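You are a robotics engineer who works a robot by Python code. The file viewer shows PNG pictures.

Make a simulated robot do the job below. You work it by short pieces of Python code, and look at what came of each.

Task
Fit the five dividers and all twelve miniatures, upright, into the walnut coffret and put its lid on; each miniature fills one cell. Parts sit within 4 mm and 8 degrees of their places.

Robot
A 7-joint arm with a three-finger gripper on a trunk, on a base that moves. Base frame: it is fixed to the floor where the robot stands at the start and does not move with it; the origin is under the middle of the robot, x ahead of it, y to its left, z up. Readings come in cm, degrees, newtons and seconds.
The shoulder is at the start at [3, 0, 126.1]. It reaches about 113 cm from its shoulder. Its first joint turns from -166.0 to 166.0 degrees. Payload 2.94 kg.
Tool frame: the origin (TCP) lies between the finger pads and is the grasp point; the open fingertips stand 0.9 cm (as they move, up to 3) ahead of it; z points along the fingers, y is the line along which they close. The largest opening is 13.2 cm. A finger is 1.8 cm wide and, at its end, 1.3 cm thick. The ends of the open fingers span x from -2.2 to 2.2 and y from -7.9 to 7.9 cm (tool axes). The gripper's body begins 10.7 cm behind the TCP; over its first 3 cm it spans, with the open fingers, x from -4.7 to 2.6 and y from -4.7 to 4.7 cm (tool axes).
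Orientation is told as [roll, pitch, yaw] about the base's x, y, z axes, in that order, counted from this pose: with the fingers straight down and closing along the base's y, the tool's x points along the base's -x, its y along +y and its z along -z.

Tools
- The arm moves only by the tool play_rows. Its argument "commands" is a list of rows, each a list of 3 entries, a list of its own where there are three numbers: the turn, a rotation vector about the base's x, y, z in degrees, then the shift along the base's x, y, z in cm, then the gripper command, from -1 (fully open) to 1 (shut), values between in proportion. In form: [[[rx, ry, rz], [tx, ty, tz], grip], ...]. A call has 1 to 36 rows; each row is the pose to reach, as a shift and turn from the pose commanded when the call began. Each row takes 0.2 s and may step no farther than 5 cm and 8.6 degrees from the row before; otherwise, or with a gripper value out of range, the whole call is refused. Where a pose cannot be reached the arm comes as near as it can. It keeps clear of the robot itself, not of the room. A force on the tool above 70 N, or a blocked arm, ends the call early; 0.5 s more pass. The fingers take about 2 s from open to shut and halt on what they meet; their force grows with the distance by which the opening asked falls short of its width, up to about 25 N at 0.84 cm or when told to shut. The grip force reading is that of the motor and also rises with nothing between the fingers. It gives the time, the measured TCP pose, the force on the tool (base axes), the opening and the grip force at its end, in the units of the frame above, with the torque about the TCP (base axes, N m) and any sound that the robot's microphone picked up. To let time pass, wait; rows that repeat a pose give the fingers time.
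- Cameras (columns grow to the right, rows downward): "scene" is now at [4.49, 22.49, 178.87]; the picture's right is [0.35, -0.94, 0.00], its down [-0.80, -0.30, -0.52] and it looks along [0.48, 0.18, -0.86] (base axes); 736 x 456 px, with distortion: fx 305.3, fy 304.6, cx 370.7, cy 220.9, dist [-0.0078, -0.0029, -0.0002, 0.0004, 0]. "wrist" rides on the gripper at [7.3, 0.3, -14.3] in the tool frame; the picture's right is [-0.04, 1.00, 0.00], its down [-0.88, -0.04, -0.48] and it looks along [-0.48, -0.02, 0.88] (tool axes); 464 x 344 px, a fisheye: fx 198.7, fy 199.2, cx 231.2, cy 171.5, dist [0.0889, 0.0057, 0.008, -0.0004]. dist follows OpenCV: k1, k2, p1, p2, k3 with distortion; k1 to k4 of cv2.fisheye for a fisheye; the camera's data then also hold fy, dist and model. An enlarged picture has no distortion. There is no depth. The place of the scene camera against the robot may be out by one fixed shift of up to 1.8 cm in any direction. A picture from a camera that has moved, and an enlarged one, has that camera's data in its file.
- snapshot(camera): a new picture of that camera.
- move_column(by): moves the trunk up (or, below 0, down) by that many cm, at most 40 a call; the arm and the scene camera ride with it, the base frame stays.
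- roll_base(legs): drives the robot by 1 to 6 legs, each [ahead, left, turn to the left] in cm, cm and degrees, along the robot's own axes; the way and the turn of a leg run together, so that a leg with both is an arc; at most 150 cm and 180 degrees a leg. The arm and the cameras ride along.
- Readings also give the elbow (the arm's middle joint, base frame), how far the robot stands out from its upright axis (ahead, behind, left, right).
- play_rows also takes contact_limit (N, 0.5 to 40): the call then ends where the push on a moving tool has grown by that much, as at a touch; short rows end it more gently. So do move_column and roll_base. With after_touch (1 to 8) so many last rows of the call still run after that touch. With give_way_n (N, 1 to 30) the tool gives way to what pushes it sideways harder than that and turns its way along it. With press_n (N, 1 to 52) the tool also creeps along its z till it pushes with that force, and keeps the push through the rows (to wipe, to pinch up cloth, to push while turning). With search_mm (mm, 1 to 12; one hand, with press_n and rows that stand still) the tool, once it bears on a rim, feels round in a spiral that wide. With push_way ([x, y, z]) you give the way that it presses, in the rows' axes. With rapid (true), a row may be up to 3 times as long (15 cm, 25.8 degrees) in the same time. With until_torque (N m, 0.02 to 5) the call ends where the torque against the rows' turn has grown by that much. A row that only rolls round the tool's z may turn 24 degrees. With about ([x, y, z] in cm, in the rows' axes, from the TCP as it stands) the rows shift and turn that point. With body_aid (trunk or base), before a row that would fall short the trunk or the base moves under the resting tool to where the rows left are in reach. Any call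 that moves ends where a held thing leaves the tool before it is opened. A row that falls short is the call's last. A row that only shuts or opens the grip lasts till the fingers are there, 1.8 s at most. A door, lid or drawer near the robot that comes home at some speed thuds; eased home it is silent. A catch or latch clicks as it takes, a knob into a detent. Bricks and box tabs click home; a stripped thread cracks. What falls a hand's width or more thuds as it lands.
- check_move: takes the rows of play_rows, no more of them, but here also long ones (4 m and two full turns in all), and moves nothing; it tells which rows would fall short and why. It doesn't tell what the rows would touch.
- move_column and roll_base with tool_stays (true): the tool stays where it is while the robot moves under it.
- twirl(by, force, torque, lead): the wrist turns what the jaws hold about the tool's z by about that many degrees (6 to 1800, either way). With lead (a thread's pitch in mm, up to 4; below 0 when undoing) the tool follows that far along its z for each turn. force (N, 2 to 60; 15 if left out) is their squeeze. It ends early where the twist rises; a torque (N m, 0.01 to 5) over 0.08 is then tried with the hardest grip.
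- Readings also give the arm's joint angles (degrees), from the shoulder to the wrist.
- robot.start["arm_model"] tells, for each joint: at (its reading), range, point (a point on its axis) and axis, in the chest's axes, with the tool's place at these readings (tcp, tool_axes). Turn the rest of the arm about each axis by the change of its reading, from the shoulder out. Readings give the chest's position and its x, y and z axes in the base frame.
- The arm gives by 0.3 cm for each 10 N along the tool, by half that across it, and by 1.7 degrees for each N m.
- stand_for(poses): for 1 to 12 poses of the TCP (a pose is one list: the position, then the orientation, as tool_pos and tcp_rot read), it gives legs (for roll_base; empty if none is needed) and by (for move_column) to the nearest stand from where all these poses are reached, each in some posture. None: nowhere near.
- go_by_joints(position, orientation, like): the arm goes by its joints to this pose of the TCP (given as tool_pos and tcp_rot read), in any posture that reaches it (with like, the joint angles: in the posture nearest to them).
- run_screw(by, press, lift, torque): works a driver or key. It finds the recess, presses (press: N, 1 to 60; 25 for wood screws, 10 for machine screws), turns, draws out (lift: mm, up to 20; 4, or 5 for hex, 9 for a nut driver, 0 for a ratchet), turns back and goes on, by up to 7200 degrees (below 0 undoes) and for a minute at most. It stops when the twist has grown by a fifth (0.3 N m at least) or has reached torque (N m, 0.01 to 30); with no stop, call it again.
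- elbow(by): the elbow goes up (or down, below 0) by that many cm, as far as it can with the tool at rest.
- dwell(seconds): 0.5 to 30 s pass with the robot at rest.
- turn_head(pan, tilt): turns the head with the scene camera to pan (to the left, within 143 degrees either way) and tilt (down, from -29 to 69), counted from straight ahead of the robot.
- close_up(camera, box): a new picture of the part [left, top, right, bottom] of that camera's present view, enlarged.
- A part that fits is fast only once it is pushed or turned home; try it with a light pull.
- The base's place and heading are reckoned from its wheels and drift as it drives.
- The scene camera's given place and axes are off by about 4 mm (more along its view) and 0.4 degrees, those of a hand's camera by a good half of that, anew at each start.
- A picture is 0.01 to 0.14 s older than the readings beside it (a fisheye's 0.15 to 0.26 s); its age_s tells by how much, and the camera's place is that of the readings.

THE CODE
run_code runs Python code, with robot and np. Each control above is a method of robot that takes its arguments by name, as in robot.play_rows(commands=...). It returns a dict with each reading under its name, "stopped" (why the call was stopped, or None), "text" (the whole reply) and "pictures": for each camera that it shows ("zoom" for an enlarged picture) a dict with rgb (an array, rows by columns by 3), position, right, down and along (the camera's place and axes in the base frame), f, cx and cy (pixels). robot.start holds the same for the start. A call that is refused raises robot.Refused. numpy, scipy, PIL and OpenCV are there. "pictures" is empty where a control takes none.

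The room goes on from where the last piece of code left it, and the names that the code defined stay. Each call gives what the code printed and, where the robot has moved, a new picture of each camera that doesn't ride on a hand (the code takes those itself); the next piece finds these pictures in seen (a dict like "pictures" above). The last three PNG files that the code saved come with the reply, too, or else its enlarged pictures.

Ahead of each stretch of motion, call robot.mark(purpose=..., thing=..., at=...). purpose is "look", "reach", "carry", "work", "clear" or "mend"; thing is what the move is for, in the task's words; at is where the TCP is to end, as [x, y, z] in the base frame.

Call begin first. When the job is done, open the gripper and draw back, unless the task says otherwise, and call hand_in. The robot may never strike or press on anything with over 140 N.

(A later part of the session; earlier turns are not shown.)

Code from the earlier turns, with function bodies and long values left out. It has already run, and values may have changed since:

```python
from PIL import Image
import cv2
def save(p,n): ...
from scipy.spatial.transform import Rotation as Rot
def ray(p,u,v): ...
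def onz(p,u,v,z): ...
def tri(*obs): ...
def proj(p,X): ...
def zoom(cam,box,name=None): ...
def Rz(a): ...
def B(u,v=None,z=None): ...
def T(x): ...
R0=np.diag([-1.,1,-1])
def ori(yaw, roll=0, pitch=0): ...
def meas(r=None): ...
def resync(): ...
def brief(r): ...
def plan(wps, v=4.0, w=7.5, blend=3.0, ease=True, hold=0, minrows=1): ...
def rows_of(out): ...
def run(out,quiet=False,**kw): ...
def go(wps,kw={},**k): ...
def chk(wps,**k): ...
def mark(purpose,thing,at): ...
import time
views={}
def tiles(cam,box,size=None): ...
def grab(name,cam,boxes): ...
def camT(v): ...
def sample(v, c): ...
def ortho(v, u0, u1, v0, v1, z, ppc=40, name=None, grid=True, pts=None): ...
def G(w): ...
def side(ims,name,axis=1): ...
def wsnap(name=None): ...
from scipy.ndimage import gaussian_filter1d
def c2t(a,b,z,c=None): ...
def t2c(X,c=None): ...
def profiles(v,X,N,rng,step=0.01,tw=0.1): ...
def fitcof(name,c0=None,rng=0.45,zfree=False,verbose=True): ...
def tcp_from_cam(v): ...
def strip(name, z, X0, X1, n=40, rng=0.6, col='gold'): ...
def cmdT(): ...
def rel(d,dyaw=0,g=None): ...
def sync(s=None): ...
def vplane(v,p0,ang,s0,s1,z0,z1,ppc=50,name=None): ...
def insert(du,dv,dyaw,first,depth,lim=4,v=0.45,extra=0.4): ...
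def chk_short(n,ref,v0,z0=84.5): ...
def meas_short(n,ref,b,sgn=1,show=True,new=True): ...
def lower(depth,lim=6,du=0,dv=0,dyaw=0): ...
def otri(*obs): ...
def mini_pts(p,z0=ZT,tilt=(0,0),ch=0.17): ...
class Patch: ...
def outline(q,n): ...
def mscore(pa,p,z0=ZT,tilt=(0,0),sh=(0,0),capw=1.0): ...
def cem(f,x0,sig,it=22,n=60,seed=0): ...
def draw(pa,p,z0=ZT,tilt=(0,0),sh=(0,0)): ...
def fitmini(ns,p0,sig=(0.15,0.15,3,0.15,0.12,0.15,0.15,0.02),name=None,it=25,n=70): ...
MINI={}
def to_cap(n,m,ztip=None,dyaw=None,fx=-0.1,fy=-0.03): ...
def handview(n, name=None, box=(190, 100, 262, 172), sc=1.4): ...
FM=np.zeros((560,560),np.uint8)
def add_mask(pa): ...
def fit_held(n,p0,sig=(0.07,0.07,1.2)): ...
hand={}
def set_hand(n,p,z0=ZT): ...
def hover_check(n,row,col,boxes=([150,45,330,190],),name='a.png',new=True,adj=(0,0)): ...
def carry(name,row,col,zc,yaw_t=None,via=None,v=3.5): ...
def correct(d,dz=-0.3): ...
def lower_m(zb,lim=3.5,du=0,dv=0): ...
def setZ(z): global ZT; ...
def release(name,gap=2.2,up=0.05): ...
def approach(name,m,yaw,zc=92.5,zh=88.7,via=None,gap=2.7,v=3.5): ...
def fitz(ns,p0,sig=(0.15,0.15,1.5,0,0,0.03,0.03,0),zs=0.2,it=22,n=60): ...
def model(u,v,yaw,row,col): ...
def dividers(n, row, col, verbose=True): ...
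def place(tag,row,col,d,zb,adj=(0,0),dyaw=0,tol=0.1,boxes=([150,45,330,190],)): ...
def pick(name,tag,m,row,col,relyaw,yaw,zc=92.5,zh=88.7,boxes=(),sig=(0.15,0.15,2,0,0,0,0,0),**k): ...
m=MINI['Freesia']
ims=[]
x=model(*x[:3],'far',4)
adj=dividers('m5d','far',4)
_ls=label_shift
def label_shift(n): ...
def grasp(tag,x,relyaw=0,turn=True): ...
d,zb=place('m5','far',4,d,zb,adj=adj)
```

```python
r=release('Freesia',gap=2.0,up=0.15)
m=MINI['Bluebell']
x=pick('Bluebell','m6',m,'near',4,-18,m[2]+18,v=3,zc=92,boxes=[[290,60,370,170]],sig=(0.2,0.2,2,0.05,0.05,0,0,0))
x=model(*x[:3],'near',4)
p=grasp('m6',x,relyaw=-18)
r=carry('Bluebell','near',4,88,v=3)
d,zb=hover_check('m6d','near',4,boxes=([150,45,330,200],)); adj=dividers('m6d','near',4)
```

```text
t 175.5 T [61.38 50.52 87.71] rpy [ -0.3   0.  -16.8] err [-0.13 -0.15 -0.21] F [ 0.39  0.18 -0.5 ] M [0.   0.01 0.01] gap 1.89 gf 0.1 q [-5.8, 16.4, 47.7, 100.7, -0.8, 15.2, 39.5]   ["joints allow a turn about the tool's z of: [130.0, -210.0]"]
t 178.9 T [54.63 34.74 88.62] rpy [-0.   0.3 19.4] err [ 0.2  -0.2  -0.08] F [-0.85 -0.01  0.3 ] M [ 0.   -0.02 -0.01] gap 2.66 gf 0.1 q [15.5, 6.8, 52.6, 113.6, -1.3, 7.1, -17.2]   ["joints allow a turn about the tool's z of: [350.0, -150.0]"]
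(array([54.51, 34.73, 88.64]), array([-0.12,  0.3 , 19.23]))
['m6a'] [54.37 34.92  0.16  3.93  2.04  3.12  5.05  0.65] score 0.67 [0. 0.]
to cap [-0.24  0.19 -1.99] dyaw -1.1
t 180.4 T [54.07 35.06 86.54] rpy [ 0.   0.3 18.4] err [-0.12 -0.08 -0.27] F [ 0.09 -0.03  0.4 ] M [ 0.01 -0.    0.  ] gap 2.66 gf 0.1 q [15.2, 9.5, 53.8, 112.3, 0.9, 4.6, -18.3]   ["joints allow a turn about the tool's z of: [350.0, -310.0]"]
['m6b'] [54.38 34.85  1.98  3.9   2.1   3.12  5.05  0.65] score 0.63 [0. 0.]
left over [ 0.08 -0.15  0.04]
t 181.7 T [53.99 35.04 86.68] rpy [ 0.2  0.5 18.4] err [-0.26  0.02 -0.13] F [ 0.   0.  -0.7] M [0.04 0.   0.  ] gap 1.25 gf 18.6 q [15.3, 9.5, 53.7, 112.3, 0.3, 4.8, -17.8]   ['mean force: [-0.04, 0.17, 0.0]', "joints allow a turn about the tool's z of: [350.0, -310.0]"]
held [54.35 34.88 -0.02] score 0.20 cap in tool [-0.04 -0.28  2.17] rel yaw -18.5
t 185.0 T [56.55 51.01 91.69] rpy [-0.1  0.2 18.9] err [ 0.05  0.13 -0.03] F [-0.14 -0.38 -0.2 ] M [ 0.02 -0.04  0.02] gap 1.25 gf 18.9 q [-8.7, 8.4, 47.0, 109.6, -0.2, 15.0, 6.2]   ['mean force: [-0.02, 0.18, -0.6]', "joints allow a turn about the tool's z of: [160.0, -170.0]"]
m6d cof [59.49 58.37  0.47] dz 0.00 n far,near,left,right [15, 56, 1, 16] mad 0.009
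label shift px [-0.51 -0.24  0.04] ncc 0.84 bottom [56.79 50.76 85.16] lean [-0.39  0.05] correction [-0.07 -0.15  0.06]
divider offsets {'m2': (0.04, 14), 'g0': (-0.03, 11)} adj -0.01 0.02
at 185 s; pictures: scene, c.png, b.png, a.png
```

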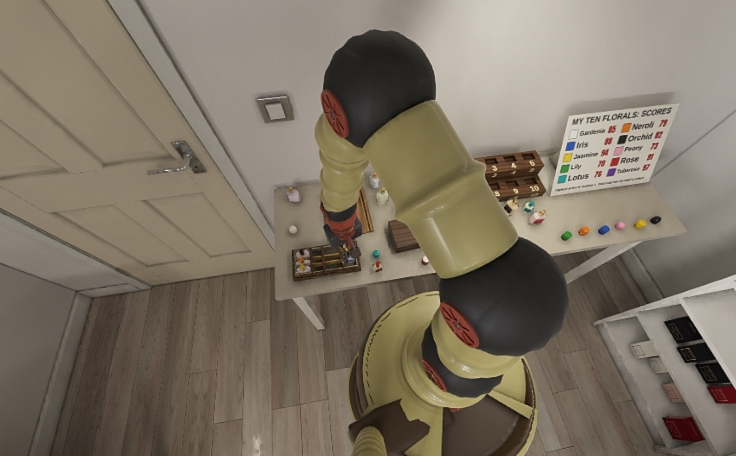

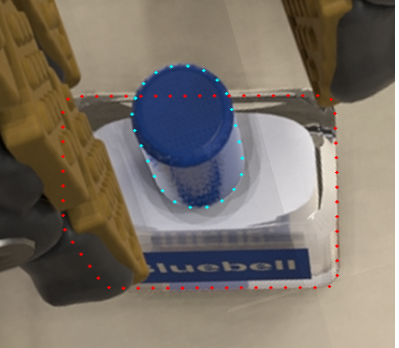

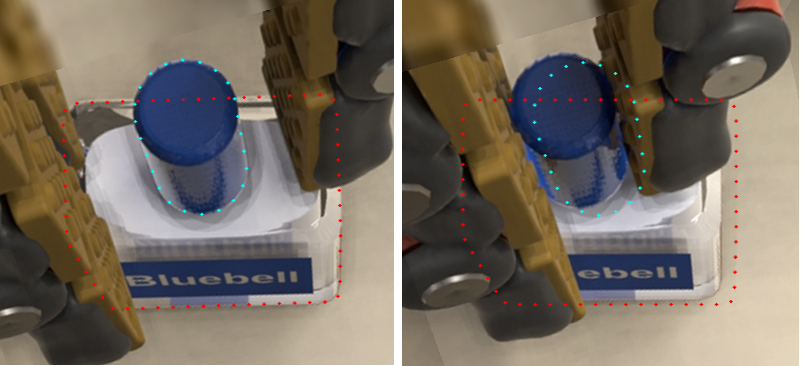

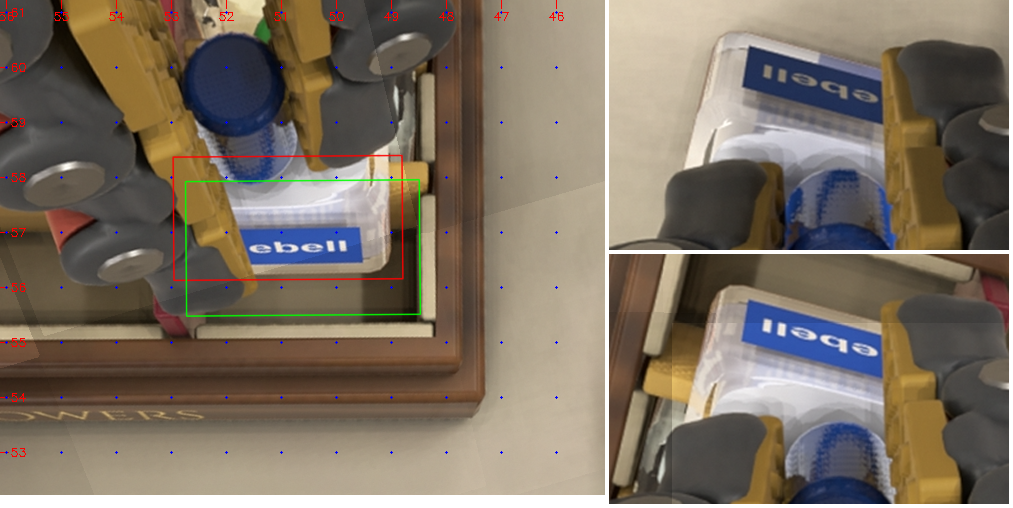

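```python
_fh=fit_held
def fit_held(n,p0,sig=(0.07,0.05,1.5)):
    P,e=tcp_from_cam(views[n]); Rt=Rot.from_euler('xyz',e,degrees=True).as_matrix()@R0
    p0=np.array(p0); p0[:2]=(P+Rt@np.array([-0.12,-0.03,2.0]))[:2]
    return _fh(n,p0,sig)
p,im=fit_held('m6c',p); set_hand('m6c',p); Image.fromarray(im).save('b.png')
d,zb=hover_check('m6d','near',4,new=False)
```

```text
held [54.45 35.13 -1.33] score 0.30 cap in tool [-0.22 -0.07  2.17] rel yaw -19.8
m6d cof [59.49 58.37  0.47] dz 0.00 n far,near,left,right [15, 56, 1, 16] mad 0.009
label shift px [-0.28 -0.26 -0.16] ncc 0.89 bottom [56.88 51.02 85.16] lean [-0.39  0.05] correction [-0.17 -0.41  1.17]
at 185 s; pictures: b.png, a.png
```

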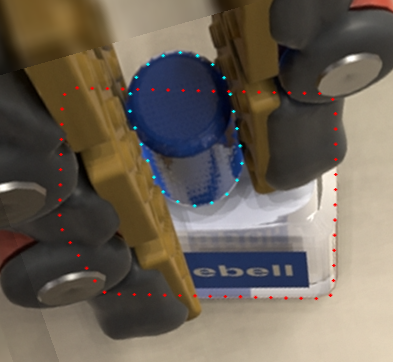

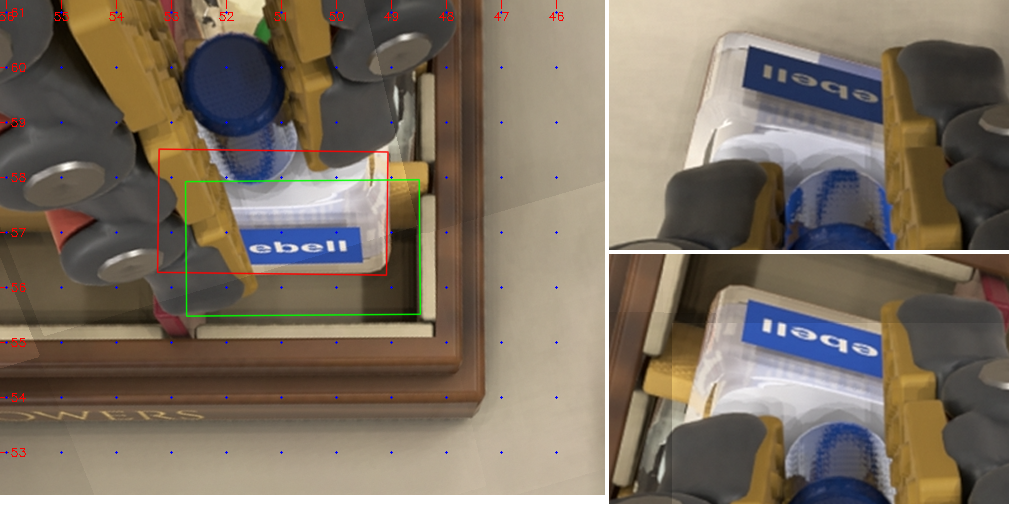

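```python
def label_yaw(n):
    # heading of the held bottle from the straight edges of its label
    v=views[n]; o,M=camT(v); p=hand['p']; X=o+M@hand['c']; Rm=M@hand['R']; s=-np.sign(hand['R'][:,0]@hand['c'])
    yaw=np.degrees(np.arctan2(-Rm[0,1],Rm[1,1])); bs=np.arange(-p[3]*0.38,p[3]*0.38,0.02); zs=np.arange(0.25,2.8,0.02)
    L=np.stack(np.broadcast_arrays(s*p[4]/2,bs[None,:],zs[:,None]),-1); best=[]
    c0=((L@Rz(yaw).T+X)-o)@M
    mk=cv2.remap(cv2.dilate(FM,np.ones((9,9))),((c0[...,0]/c0[...,2]+0.2)/0.36*559).astype(np.float32),((c0[...,1]/c0[...,2]+0.36)/0.36*559).astype(np.float32),cv2.INTER_NEAREST)==0
    angs=np.arange(-4,4.01,0.25); ctr=np.array([s*p[4]/2,bs[mk.sum(0)>20].mean(),0])
    for a in angs:
        Q=((L-ctr)@Rz(a).T+ctr)@Rz(yaw).T+X; im=sample(v,(Q-o)@M).astype(float)
        g=gaussian_filter1d(im,1.5,axis=0,order=1)*mk[...,None]; best.append((g.sum(1)**2).sum())
    best=np.array(best); k=int(np.clip(best.argmax(),2,len(angs)-3)); pf=np.polyfit(angs[k-2:k+3],best[k-2:k+3],2)
    return float(np.clip(-pf[1]/2/pf[0],angs[k]-0.5,angs[k]+0.5))
print(label_yaw('m6c'),label_yaw('m6d'))
a=label_yaw('m6c'); p[2]+=a; set_hand('m6c',p)
d,zb=hover_check('m6d','near',4,new=False,name=None)
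d,zb=place('m6','near',4,d,zb,adj=adj,boxes=([150,45,330,200],))
```

```text
1.7573143471020918 1.9993328316384462
m6d cof [59.49 58.37  0.47] dz 0.00 n far,near,left,right [15, 56, 1, 16] mad 0.009
label shift px [-0.31 -0.24 -0.15] ncc 0.89 bottom [56.88 51.02 85.16] lean [-0.39  0.05] correction [-0.17 -0.41 -0.59]
t 186.2 T [56.28 50.4  91.43] rpy [-0.1  0.2 18.5] err [-0.03 -0.1  -0.08] F [ 0.32 -0.01 -0.7 ] M [0.01 0.01 0.04] gap 1.25 gf 19.0 q [-8.3, 8.3, 47.3, 109.9, -0.5, 14.5, 6.6]   ["joints allow a turn about the tool's z of: [160.0, -170.0]"]
m6e cof [59.32 58.38  0.68] dz 0.00 n far,near,left,right [18, 56, 1, 11] mad 0.014
label shift px [-0.27 -0.27 -0.19] ncc 0.88 bottom [56.62 50.42 84.81] lean [-0.45  0.21] correction [-0.06  0.21  0.04]
at 186 s; pictures: scene, 971_zoom.png, 972_zoom.png, 973_zoom.png
```

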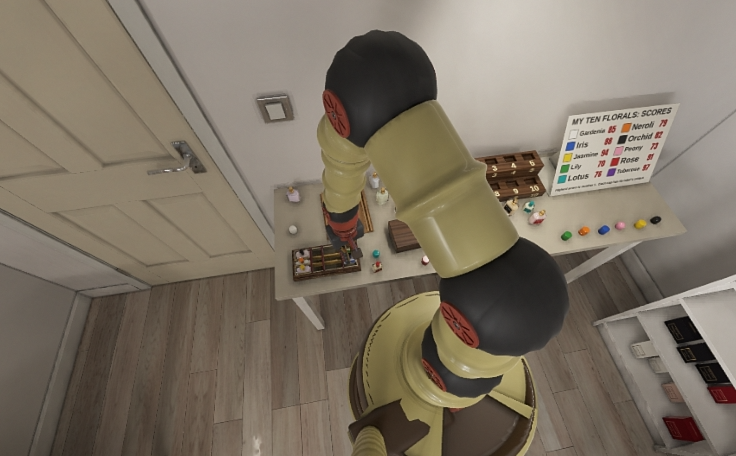

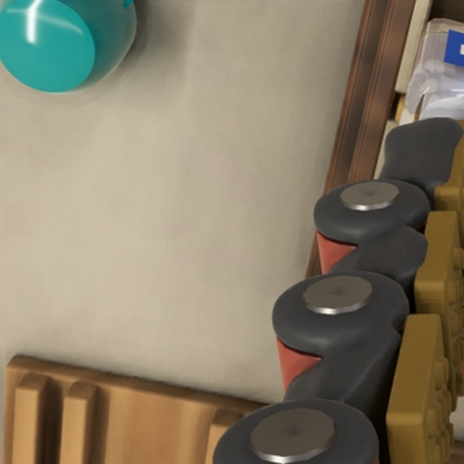

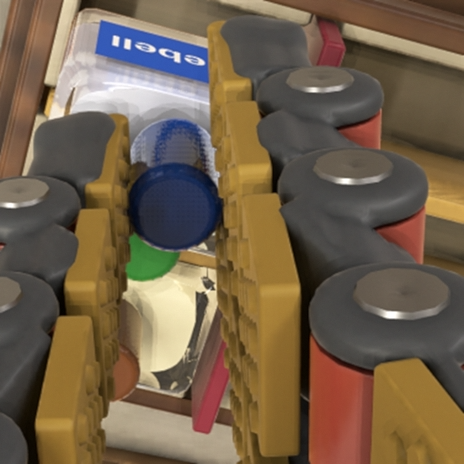

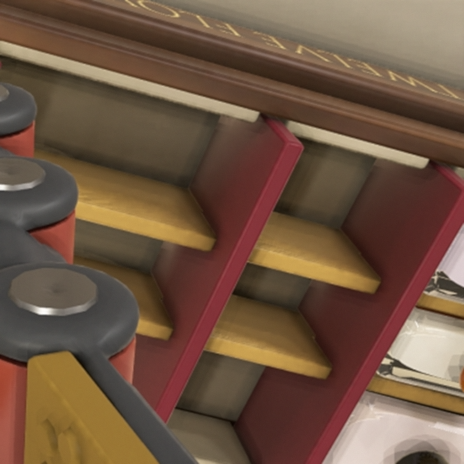

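```python
d=d*np.array([0.8,0.8,1])
r=correct(d,dz=0.0)
d,zb=hover_check('m6e2','near',4,adj=adj,boxes=([150,45,330,200],))
if max(abs(d[:2]))<0.12:
    r=lower_m(zb,du=d[0]/2,dv=d[1]/2)
    d,zb=hover_check('m6f','near',4,adj=adj)
    p=zoom('scene',[280,215,380,290],'c.png')
```

```text
t 186.9 T [56.12 50.69 91.52] rpy [-0.1  0.3 18.5] err [-0.14  0.03  0.01] F [-0.17 -0.47 -0.7 ] M [-0.02  0.01  0.  ] gap 1.25 gf 19.1 q [-8.7, 8.4, 47.4, 109.8, -0.6, 14.5, 7.0]   ["joints allow a turn about the tool's z of: [160.0, -170.0]"]
m6e2 cof [59.34 58.51  0.64] dz 0.00 n far,near,left,right [13, 56, 3, 15] mad 0.009
label shift px [-0.27 -0.27 -0.18] ncc 0.89 bottom [56.51 50.73 84.93] lean [-0.44  0.21] correction [ 0.05  0.03 -0.09]
t 189.8 T [56.22 50.61 87.78] rpy [ 0.1  0.1 18.4] err [-0.07 -0.07  0.5 ] F [ 2.24  0.88 -0.4 ] M [-0.02 -0.08 -0.04] gap 1.25 gf 18.8 q [-8.5, 12.5, 49.8, 107.2, 0.9, 10.2, 5.4] STOP stopped in row 12: the force on the tool changed by as much as was asked; the commanded pose now lies on the row's line, as far along as the tool got ["joints allow a turn about the tool's z of: [160.0, -180.0]", "stopped in row 12: the force on the tool changed by as much as was asked; the commanded pose now lies on the row's line, as far along as the tool got"]
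m6f cof [59.35 58.36  0.87] dz 0.00 n far,near,left,right [12, 49, 1, 10] mad 0.019
label shift px [0. 0. 0.] ncc 0.34 bottom [56.48 50.69 81.23] lean [-0.47 -0.25] correction [ 0.13 -0.09  0.36]
at 190 s; pictures: scene, a.png, c.png
```

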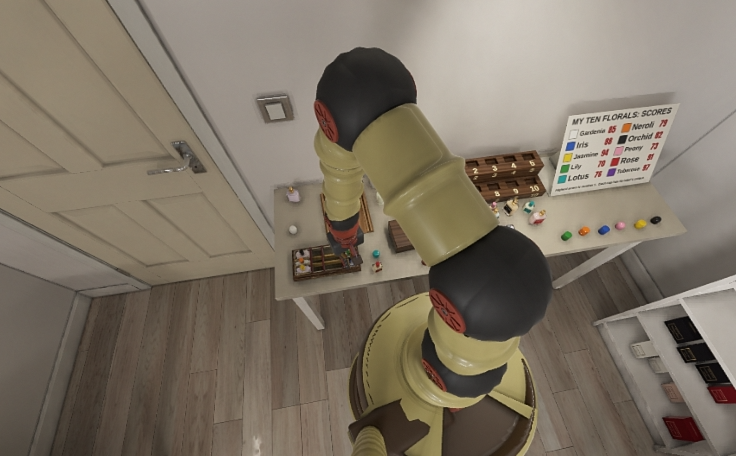

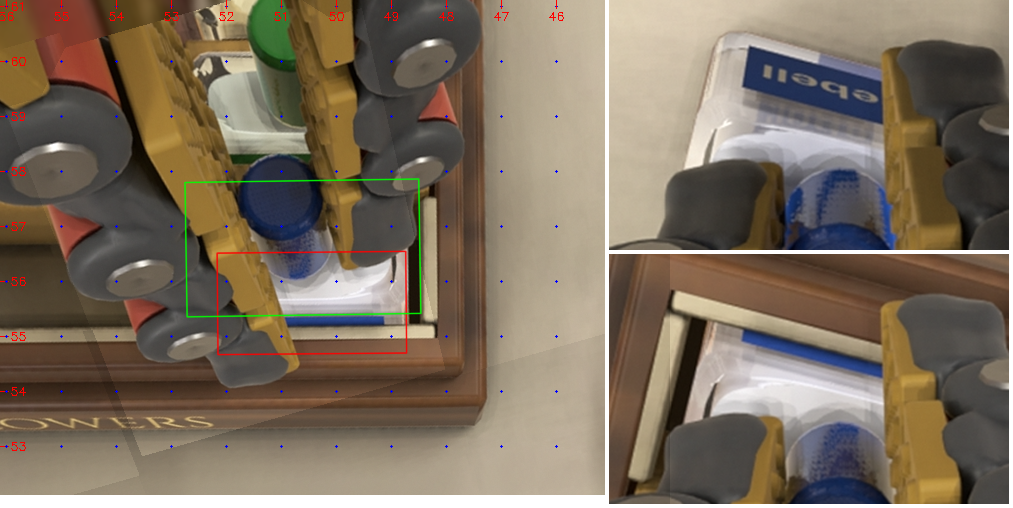

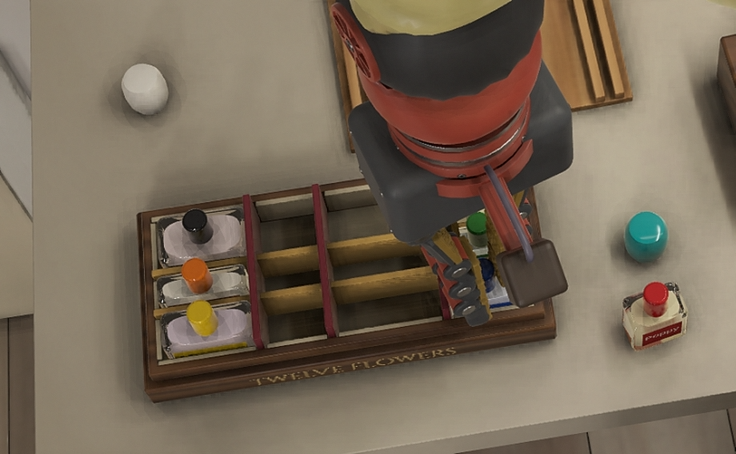

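```python
_gr=grasp
def grasp(tag,x,relyaw=0,turn=True):
    p=_gr(tag,x,relyaw,turn); a=label_yaw(tag+'c'); print('label yaw %.2f'%a)
    if abs(a)<3.5: p[2]+=a; set_hand(tag+'c',p)
    return p
r=release('Bluebell',gap=2.0,up=0.15)
m=MINI['Heather']; m[1]=-5.3
x=pick('Heather','m7',m,'far',3,0,m[2],v=4,boxes=[[110,95,200,215]],sig=(0.2,0.2,2,0.05,0.05,0,0,0))
x=model(*x[:3],'far',3)
p=grasp('m7',x,relyaw=0)
r=carry('Heather','far',3,88.5,v=4)
d,zb=hover_check('m7d','far',3,boxes=([130,45,350,190],)); adj=dividers('m7d','far',3); print(label_yaw('m7d'))
```

```text
t 190.6 T [56.26 50.63 87.82] rpy [ 0.1  0.2 18.4] err [ 0.04 -0.02 -0.15] F [ 0.21  0.56 -0.1 ] M [ 0.03 -0.01 -0.01] gap 1.95 gf 0.1 q [-8.5, 12.6, 49.7, 107.1, 0.7, 10.4, 5.7]   ["joints allow a turn about the tool's z of: [160.0, -170.0]"]
t 195.6 T [60.22 -5.44 88.85] rpy [-0.2  0.3  0.6] err [ 0.04 -0.14  0.15] F [ 0.05 -0.44 -0.4 ] M [ 0.01  0.01 -0.02] gap 2.69 gf 0.1 q [61.6, 28.1, 39.1, 85.5, -0.8, 27.1, -45.3]   ["joints allow a turn about the tool's z of: [210.0, -120.0]"]
(array([60.27, -5.37, 88.73]), array([-0.2 ,  0.34,  0.69]))
['m7a'] [60.2  -5.18 -0.    5.53  2.75  3.12  5.05  0.65] score 0.63 [0. 0.]
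to cap [-0.16  0.23 -2.08] dyaw -0.7
t 196.9 T [60.11 -5.1  86.59] rpy [-0.3  0.4  0.1] err [ 0.09 -0.02 -0.13] F [0.25 0.97 0.8 ] M [-0.02  0.03  0.01] gap 2.69 gf 0.1 q [61.4, 29.9, 39.9, 84.8, -0.9, 25.4, -44.5]   ["joints allow a turn about the tool's z of: [210.0, -120.0]"]
['m7b'] [60.24 -5.41  0.01  5.52  2.73  3.12  5.05  0.65] score 0.61 [0. 0.]
left over [ 0.03 -0.19 -0.07]
t 198.2 T [60.01 -5.21 86.59] rpy [-0.3  0.5  0.1] err [-0.03 -0.01 -0.13] F [-0.12  0.26 -0.5 ] M [ 0.01 -0.01 -0.01] gap 1.33 gf 17.2 q [61.6, 30.1, 39.9, 84.6, -0.9, 25.4, -44.7]   ['mean force: [0.23, 0.09, 0.04]', "joints allow a turn about the tool's z of: [210.0, -120.0]"]
held [60.27 -5.26 -0.02] score 0.37 cap in tool [-0.31 -0.05  1.96] rel yaw -0.2
label yaw -0.25
t 203.4 T [61.65 56.16 91.41] rpy [-0.4  0.1  0.7] err [ 0.03  0.02 -0.1 ] F [-0.04 -0.41 -0.4 ] M [ 0.02  0.02 -0.01] gap 1.33 gf 17.8 q [-12.0, 14.8, 44.5, 99.9, -0.7, 20.8, 28.3]   ['mean force: [0.02, 0.12, -0.91]', "joints allow a turn about the tool's z of: [140.0, -200.0]"]
m7d cof [59.33 58.26  0.45] dz 0.00 n far,near,left,right [30, 56, 6, 10] mad 0.007
label shift px [-0.38  0.28 -0.01] ncc 0.83 bottom [62.08 56.07 84.99] lean [-0.42  0.22] correction [-0.21 -0.12  0.25]
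divider offsets {'m1': (0.03, 30), 'm2': (0.06, 31), 'g0': (-0.03, 60), 'g1': (-0.0, 50)} adj -0.00 0.04
0.1474586572329117
at 203 s; pictures: scene, c.png, b.png, a.png
```

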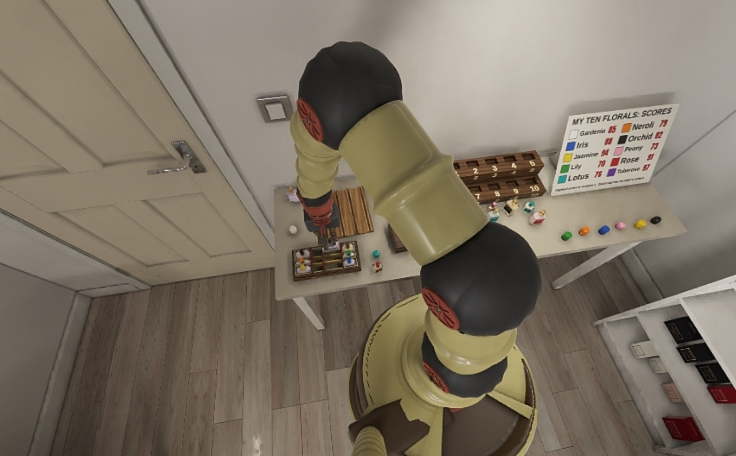

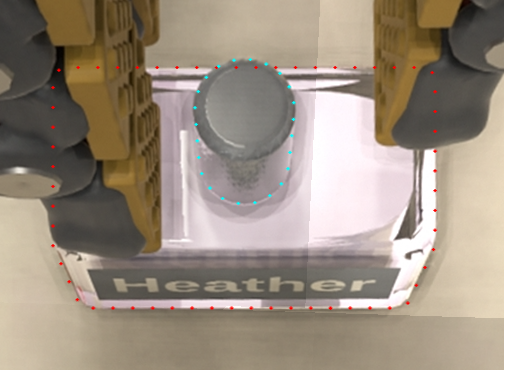

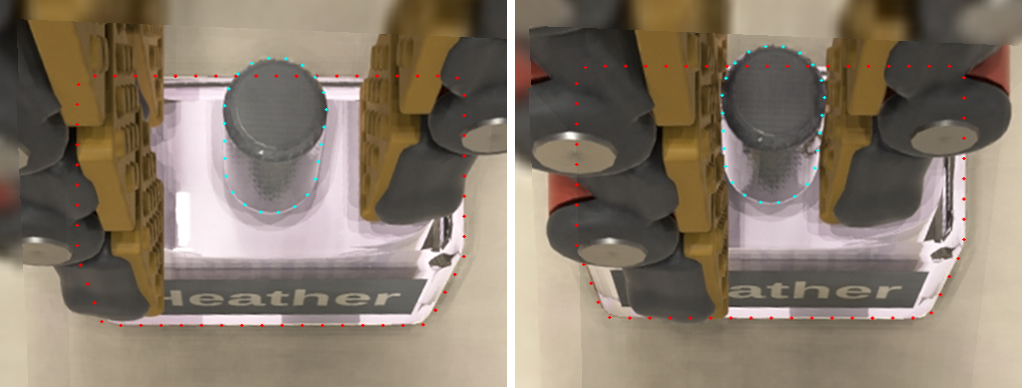

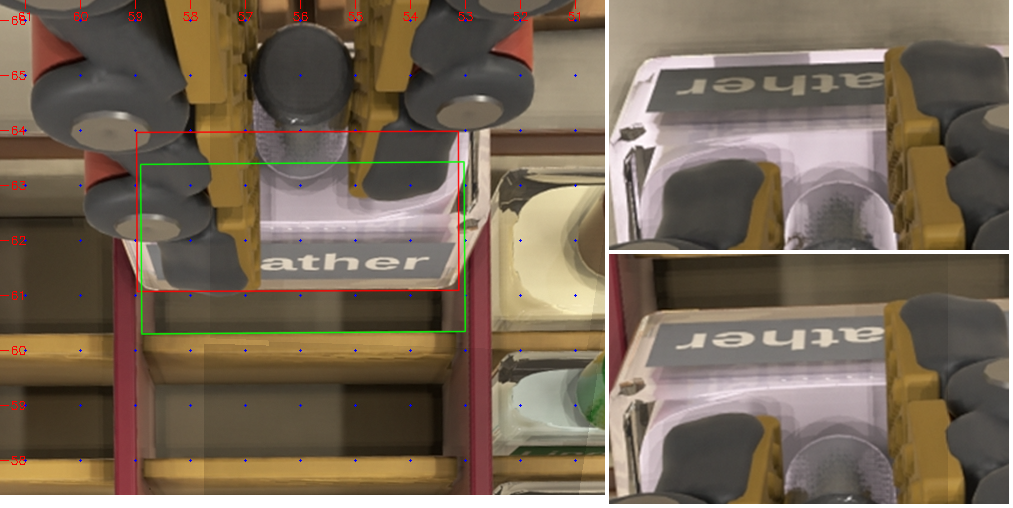

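```python
def place(tag,row,col,d,zb,adj=(0,0),dyaw=0,tol=0.12,boxes=([130,45,350,190],)):
    d=d+np.r_[adj,dyaw]; k=0
    while k<2 and (max(abs(d[:2]))>(0.08 if k==0 else tol) or abs(d[2])>1.0):
        r=correct(d*np.array([0.8,0.8,1]),dz=min(0,max(-0.4,84.95-zb))); k+=1
        d,zb=hover_check(tag+'e',row,col,name='a.png',adj=adj,boxes=boxes); d[2]+=dyaw
    if max(abs(d[:2]))<=tol and abs(d[2])<1.2:
        r=lower_m(zb,du=d[0]/2,dv=d[1]/2)
        d,zb=hover_check(tag+'f',row,col,adj=adj,boxes=boxes)
        p=zoom('scene',[280,215,380,290],'c.png')
    return d,zb
d,zb=place('m7','far',3,d,zb,adj=adj)
```

```text
t 204.1 T [61.44 55.99 91.41] rpy [ 0.1 -0.   1.1] err [-0.01 -0.09 -0.07] F [-0.13  0.8  -1.4 ] M [ 0.02 -0.02  0.02] gap 1.33 gf 17.2 q [-11.9, 14.5, 44.6, 100.2, 0.2, 20.4, 26.9]   ["joints allow a turn about the tool's z of: [140.0, -200.0]"]
m7e cof [59.34 58.28  0.52] dz 0.00 n far,near,left,right [30, 56, 4, 11] mad 0.009
label shift px [-0.4   0.27 -0.01] ncc 0.83 bottom [61.91 55.96 84.97] lean [-0.49 -0.08] correction [-0.03  0.06 -0.24]
t 207.1 T [61.41 56.03 87.58] rpy [-0.1  0.   1.1] err [-0.02 -0.08  0.38] F [ 0.17  0.47 -0.6 ] M [0.01 0.01 0.02] gap 1.33 gf 17.4 q [-12.0, 18.7, 46.4, 97.7, 0.1, 17.1, 27.1] STOP stopped in row 12: the force on the tool changed by as much as was asked; the commanded pose now lies on the row's line, as far along as the tool got ["joints allow a turn about the tool's z of: [140.0, -200.0]", "stopped in row 12: the force on the tool changed by as much as was asked; the commanded pose now lies on the row's line, as far along as the tool got"]
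m7f cof [59.39 58.29  0.52] dz 0.00 n far,near,left,right [26, 56, 18, 10] mad 0.008
label shift px [0. 0. 0.] ncc 0.19 bottom [61.91 56.07 81.31] lean [-0.32  0.07] correction [ 0.02 -0.04 -0.17]
at 207 s; pictures: scene, a.png, c.png
```

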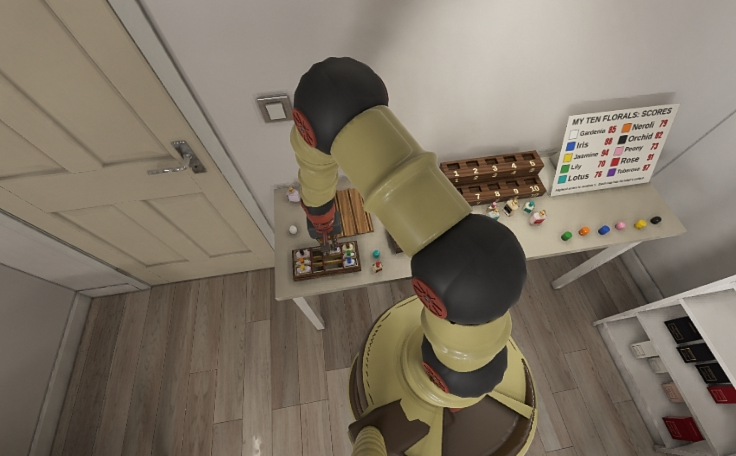

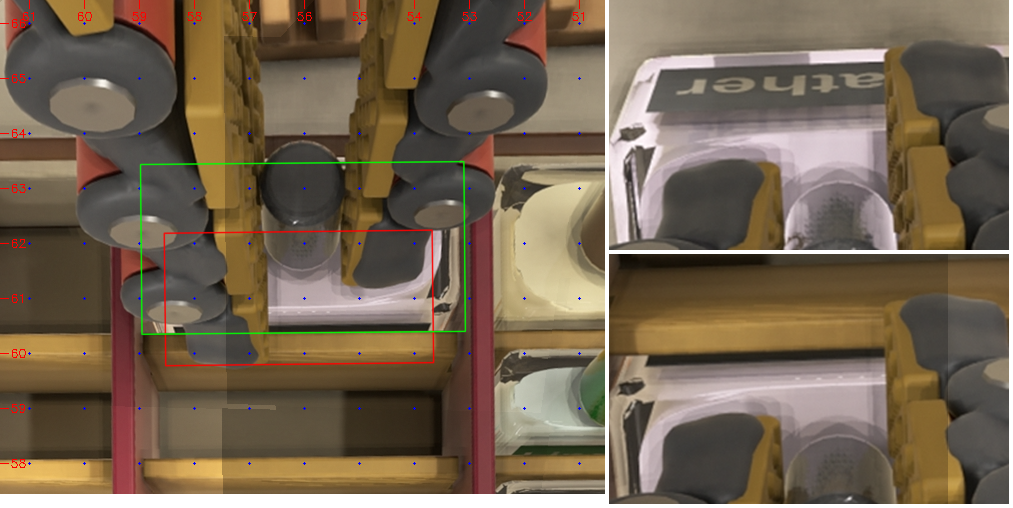

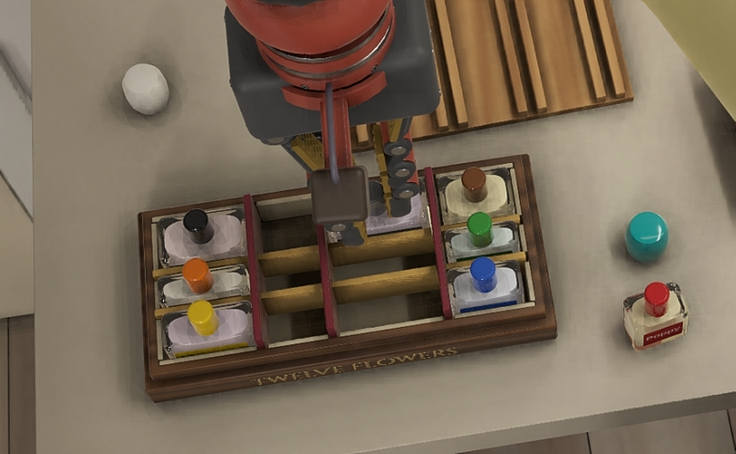

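```python
r=release('Heather',gap=2.1,up=0.1)
m=MINI['Magnolia']; m[1]=-4.1
x=pick('Magnolia','m8',m,'mid',3,-15,m[2]+15,v=4,sig=(0.2,0.2,2,0.05,0.05,0,0,0))
x=model(*x[:3],'mid',3)
p=grasp('m8',x,relyaw=-15)
r=carry('Magnolia','mid',3,88.5,v=4)
d,zb=hover_check('m8d','mid',3,boxes=([130,45,350,190],)); adj=dividers('m8d','mid',3); print(label_yaw('m8d'))
```

```text
t 207.8 T [61.45 55.99 87.68] rpy [-0.1  0.   1.1] err [-0.07 -0.1  -0.1 ] F [-0.14 -0.38 -0.3 ] M [ 0.03 -0.    0.02] gap 2.12 gf 0.0 q [-12.0, 18.5, 46.3, 97.9, -0.1, 17.2, 27.2]   ["joints allow a turn about the tool's z of: [140.0, -200.0]"]
t 212.7 T [54.27 -4.23 88.58] rpy [ 0.1  0.2 -1.1] err [-0.26 -0.13 -0.12] F [ 0.42  0.27 -0.3 ] M [-0.01  0.    0.01] gap 2.6 gf 0.1 q [65.5, 22.8, 42.7, 91.7, -0.2, 22.8, -48.0]   ["joints allow a turn about the tool's z of: [220.0, -120.0]"]
(array([54.4 , -4.16, 88.67]), array([ 0.2 ,  0.16, -1.08]))
['m8a'] [ 54.48  -4.12 -16.63   5.53   1.48   3.12   5.05   0.65] score 0.48 [0. 0.]
to cap [-0.01  0.06 -2.02] dyaw -0.6
t 214.2 T [54.35 -4.01 86.69] rpy [ 0.1  0.3 -2.3] err [-0.16  0.03 -0.09] F [ 0.13  0.06 -1.6 ] M [ 0.03 -0.   -0.01] gap 2.6 gf 0.1 q [65.3, 25.1, 43.4, 90.3, -0.3, 21.3, -46.7]   ["joints allow a turn about the tool's z of: [220.0, -120.0]"]
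['m8b'] [ 54.5   -4.08 -17.34   5.52   1.55   3.12   5.05   0.65] score 0.50 [0. 0.]
left over [-0.02 -0.05 -0.05]
t 216.2 T [54.39 -4.09 86.81] rpy [ 0.1  0.2 -2. ] err [-0.11 -0.02  0.03] F [-0.88  0.22  2.1 ] M [ 0.02  0.02 -0.02] gap 1.29 gf 18.3 q [65.4, 24.9, 43.4, 90.5, 0.0, 21.3, -47.1]   ['mean force: [-0.28, -0.69, 1.87]', "joints allow a turn about the tool's z of: [220.0, -120.0]"]
held [ 54.48  -4.25 -16.59] score 0.32 cap in tool [-0.14 -0.05  2.13] rel yaw -14.7
label yaw -0.84
t 221.5 T [58.91 56.13 91.51] rpy [ 0.   0.1 15.9] err [-0.03  0.06 -0.17] F [ 0.26  0.12 -1.1 ] M [0.01 0.01 0.02] gap 1.29 gf 18.2 q [-13.4, 12.3, 45.6, 103.1, 0.4, 19.0, 13.2]   ['mean force: [0.15, -0.03, -0.45]', "joints allow a turn about the tool's z of: [150.0, -180.0]"]
m8d cof [59.34 58.22  0.47] dz 0.00 n far,near,left,right [21, 56, 10, 27] mad 0.002
label shift px [-0.23  0.05 -0.2 ] ncc 0.96 bottom [59.19 56.   85.08] lean [-0.09  0.18] correction [-0.15 -0.11 -0.16]
divider offsets {'m1': (0.06, 15), 'm2': (0.06, 36), 'g0': (-0.04, 58), 'g1': (-0.0, 15)} adj -0.02 0.06
0.2720670825430964
at 221 s; pictures: scene, c.png, b.png, a.png
```

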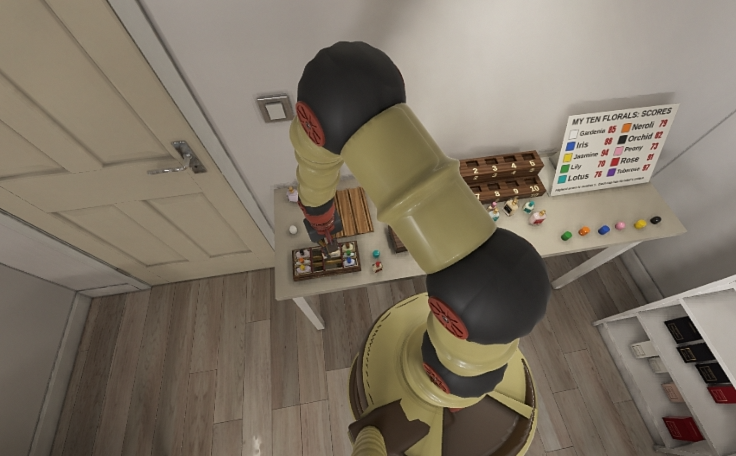

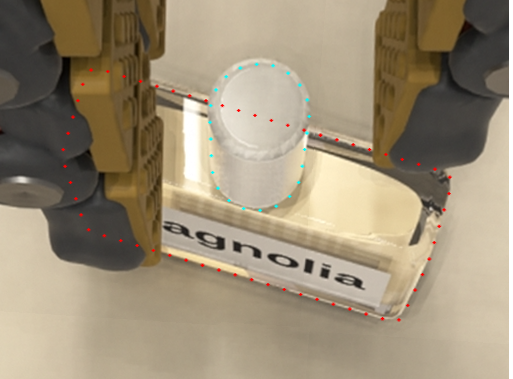

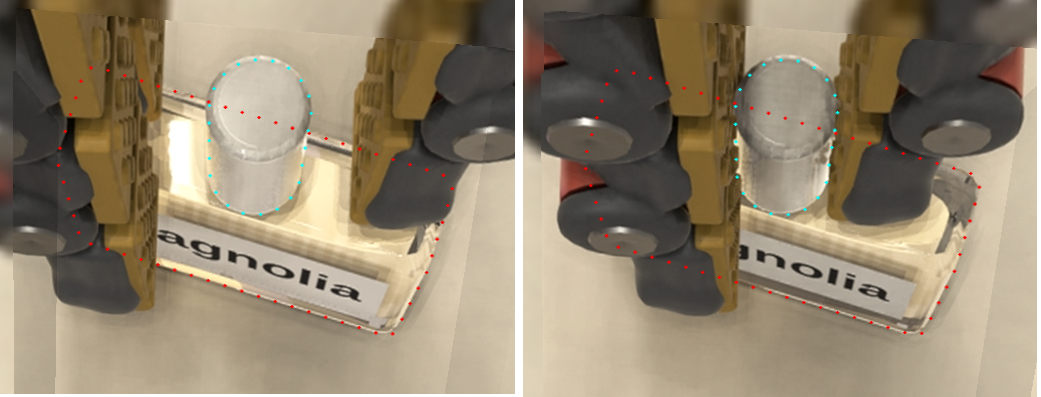

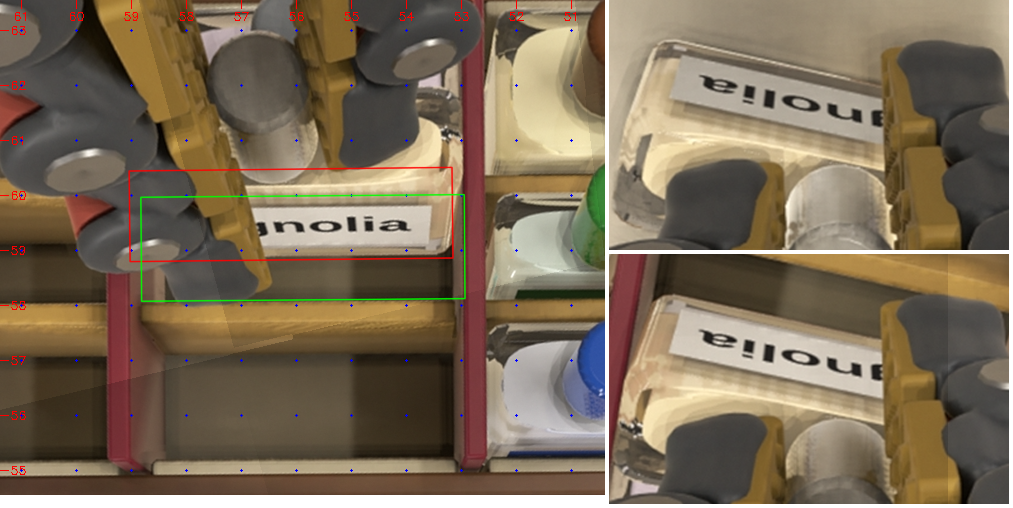

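```python
d,zb=place('m8','mid',3,d,zb,adj=adj)
```

```text
t 222.1 T [58.85 55.98 91.37] rpy [ 0.   0.1 15.9] err [ 0.04 -0.05 -0.18] F [-0.13 -0.06  0.3 ] M [ 0.01 -0.01  0.03] gap 1.29 gf 18.6 q [-13.5, 12.3, 45.7, 103.2, 0.4, 18.7, 13.4]   ["joints allow a turn about the tool's z of: [150.0, -180.0]"]
m8e cof [59.19 58.31  0.55] dz 0.00 n far,near,left,right [21, 56, 11, 29] mad 0.008
label shift px [-0.23  0.06 -0.2 ] ncc 0.96 bottom [58.91 55.93 84.88] lean [0.  0.2] correction [-0.04  0.11 -0.16]
t 225.0 T [58.7  56.19 87.78] rpy [ 0.   0.1 15.9] err [-0.09  0.1   0.41] F [-0.24 -0.66  1.7 ] M [-0.04  0.03  0.01] gap 1.29 gf 18.3 q [-13.7, 16.4, 47.6, 100.7, 0.5, 15.2, 13.5] STOP stopped in row 12: the force on the tool changed by as much as was asked; the commanded pose now lies on the row's line, as far along as the tool got ["joints allow a turn about the tool's z of: [150.0, -180.0]", "stopped in row 12: the force on the tool changed by as much as was asked; the commanded pose now lies on the row's line, as far along as the tool got"]
m8f cof [59.26 58.38  0.48] dz 0.00 n far,near,left,right [17, 56, 13, 14] mad 0.001
label shift px [0. 0. 0.] ncc 0.30 bottom [58.79 56.17 81.28] lean [-0.03  0.2 ] correction [ 0.14 -0.06  0.08]
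at 225 s; pictures: scene, a.png, c.png
```

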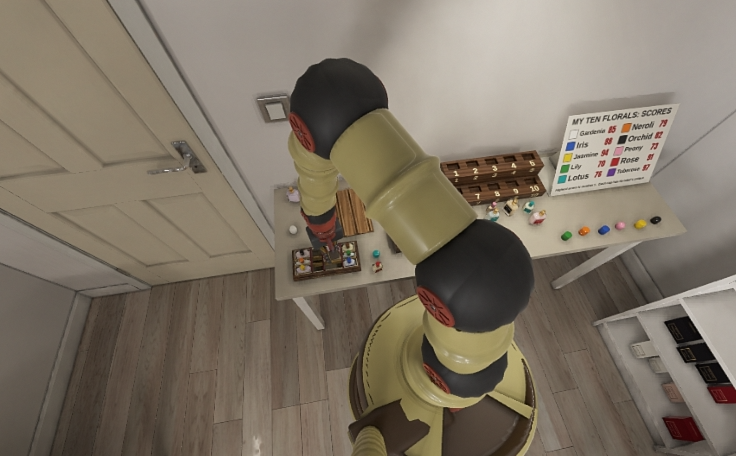

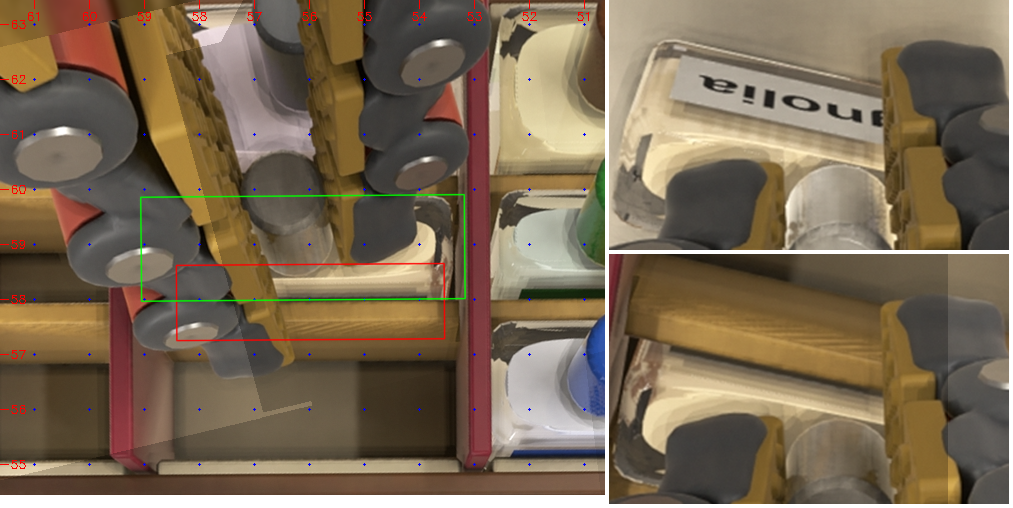

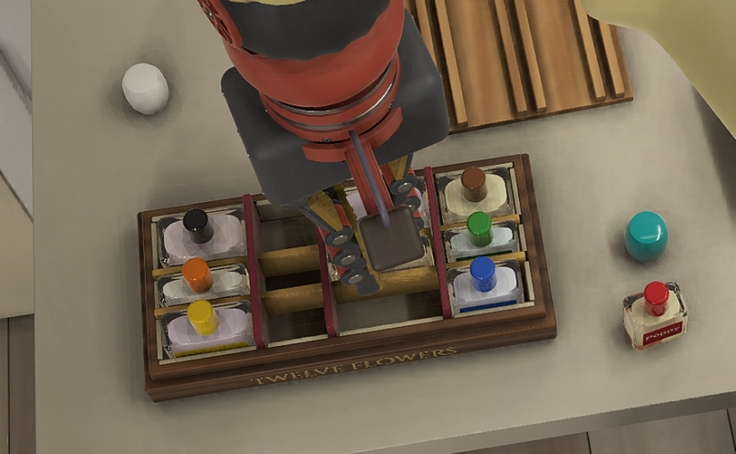

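```python
r=release('Magnolia',gap=2.1,up=0.1)
m=MINI['Violet']; m[1]=5.0
x=pick('Violet','m9',m,'near',3,-18,m[2]+18,v=4,boxes=[[10,100,150,240]],sig=(0.2,0.2,2,0.05,0.05,0,0,0))
x=model(*x[:3],'near',3)
p=grasp('m9',x,relyaw=-18)
r=carry('Violet','near',3,88.5,v=4)
d,zb=hover_check('m9d','near',3,boxes=([130,45,350,190],)); adj=dividers('m9d','near',3); print(label_yaw('m9d'))
```

```text
t 225.8 T [58.73 56.1  87.82] rpy [-0.   0.3 15.9] err [ 0.06 -0.09 -0.11] F [-0.27  0.42  0.2 ] M [ 0.02  0.03 -0.01] gap 2.1 gf 0.1 q [-13.6, 16.4, 47.5, 100.7, 0.4, 15.4, 13.5]   ["joints allow a turn about the tool's z of: [150.0, -180.0]"]
t 230.5 T [54.73  4.74 88.58] rpy [ 0.  0. 66.] err [-0.06 -0.26 -0.12] F [ 0.9  -0.44 -0.1 ] M [-0.    0.02 -0.04] gap 2.68 gf 0.1 q [57.7, 16.9, 46.2, 99.9, 0.2, 16.8, -107.6]   ["joints allow a turn about the tool's z of: [280.0, -60.0]"]
(array([54.8 ,  4.77, 88.67]), array([-0.  , -0.16, 66.  ]))
['m9a'] [54.96  5.09 48.52  5.55  2.2   3.12  5.05  0.65] score 0.63 [0. 0.]
to cap [ 0.09  0.24 -2.02] dyaw 0.5
t 231.9 T [54.86  5.2  86.73] rpy [ 0.1  0.1 66.4] err [-0.02 -0.04 -0.05] F [-0.4   0.36  0.1 ] M [-0.01  0.    0.01] gap 2.68 gf 0.2 q [57.2, 19.1, 47.1, 98.5, 0.2, 15.1, -107.7]   ["joints allow a turn about the tool's z of: [280.0, -60.0]"]
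['m9b'] [55.1   5.   48.12  5.52  2.1   3.12  5.05  0.65] score 0.54 [0. 0.]
left over [-0.04 -0.27 -0.16]
t 233.5 T [54.93  5.17 86.75] rpy [ 0.2  0.  66.5] err [ 0.08  0.12 -0.03] F [-0.58 -0.42  0.3 ] M [-0.01 -0.03 -0.02] gap 1.16 gf 16.4 q [57.3, 19.4, 47.0, 98.3, 0.0, 15.4, -107.6]   ['mean force: [0.0, -0.22, 0.12]', "joints allow a turn about the tool's z of: [280.0, -60.0]"]
held [54.98  4.84 48.22] score 0.34 cap in tool [0.02 0.   1.95] rel yaw -18.3
label yaw 0.28
t 238.4 T [56.55 55.56 91.4 ] rpy [-0.2 -0.2 18.2] err [-0.03 -0.49 -0.1 ] F [-0.08  0.35 -0.6 ] M [-0.02 -0.    0.01] gap 1.16 gf 16.1 q [-14.7, 10.3, 46.6, 106.4, -0.8, 16.3, 13.5]   ['mean force: [0.02, -0.11, -0.7]', "joints allow a turn about the tool's z of: [160.0, -180.0]"]
m9d cof [59.31 58.33  0.5 ] dz 0.00 n far,near,left,right [8, 56, 14, 29] mad 0.001
label shift px [-0.38  0.51 -0.17] ncc 0.95 bottom [56.58 55.55 85.09] lean [-0.22  0.42] correction [-0.09  0.42  0.07]
divider offsets {'m1': (0.04, 6), 'm2': (0.04, 7), 'g0': (-0.06, 22), 'g1': (-0.04, 5)} adj -0.03 0.04
0.2674350795087312
at 238 s; pictures: scene, c.png, b.png, a.png
```

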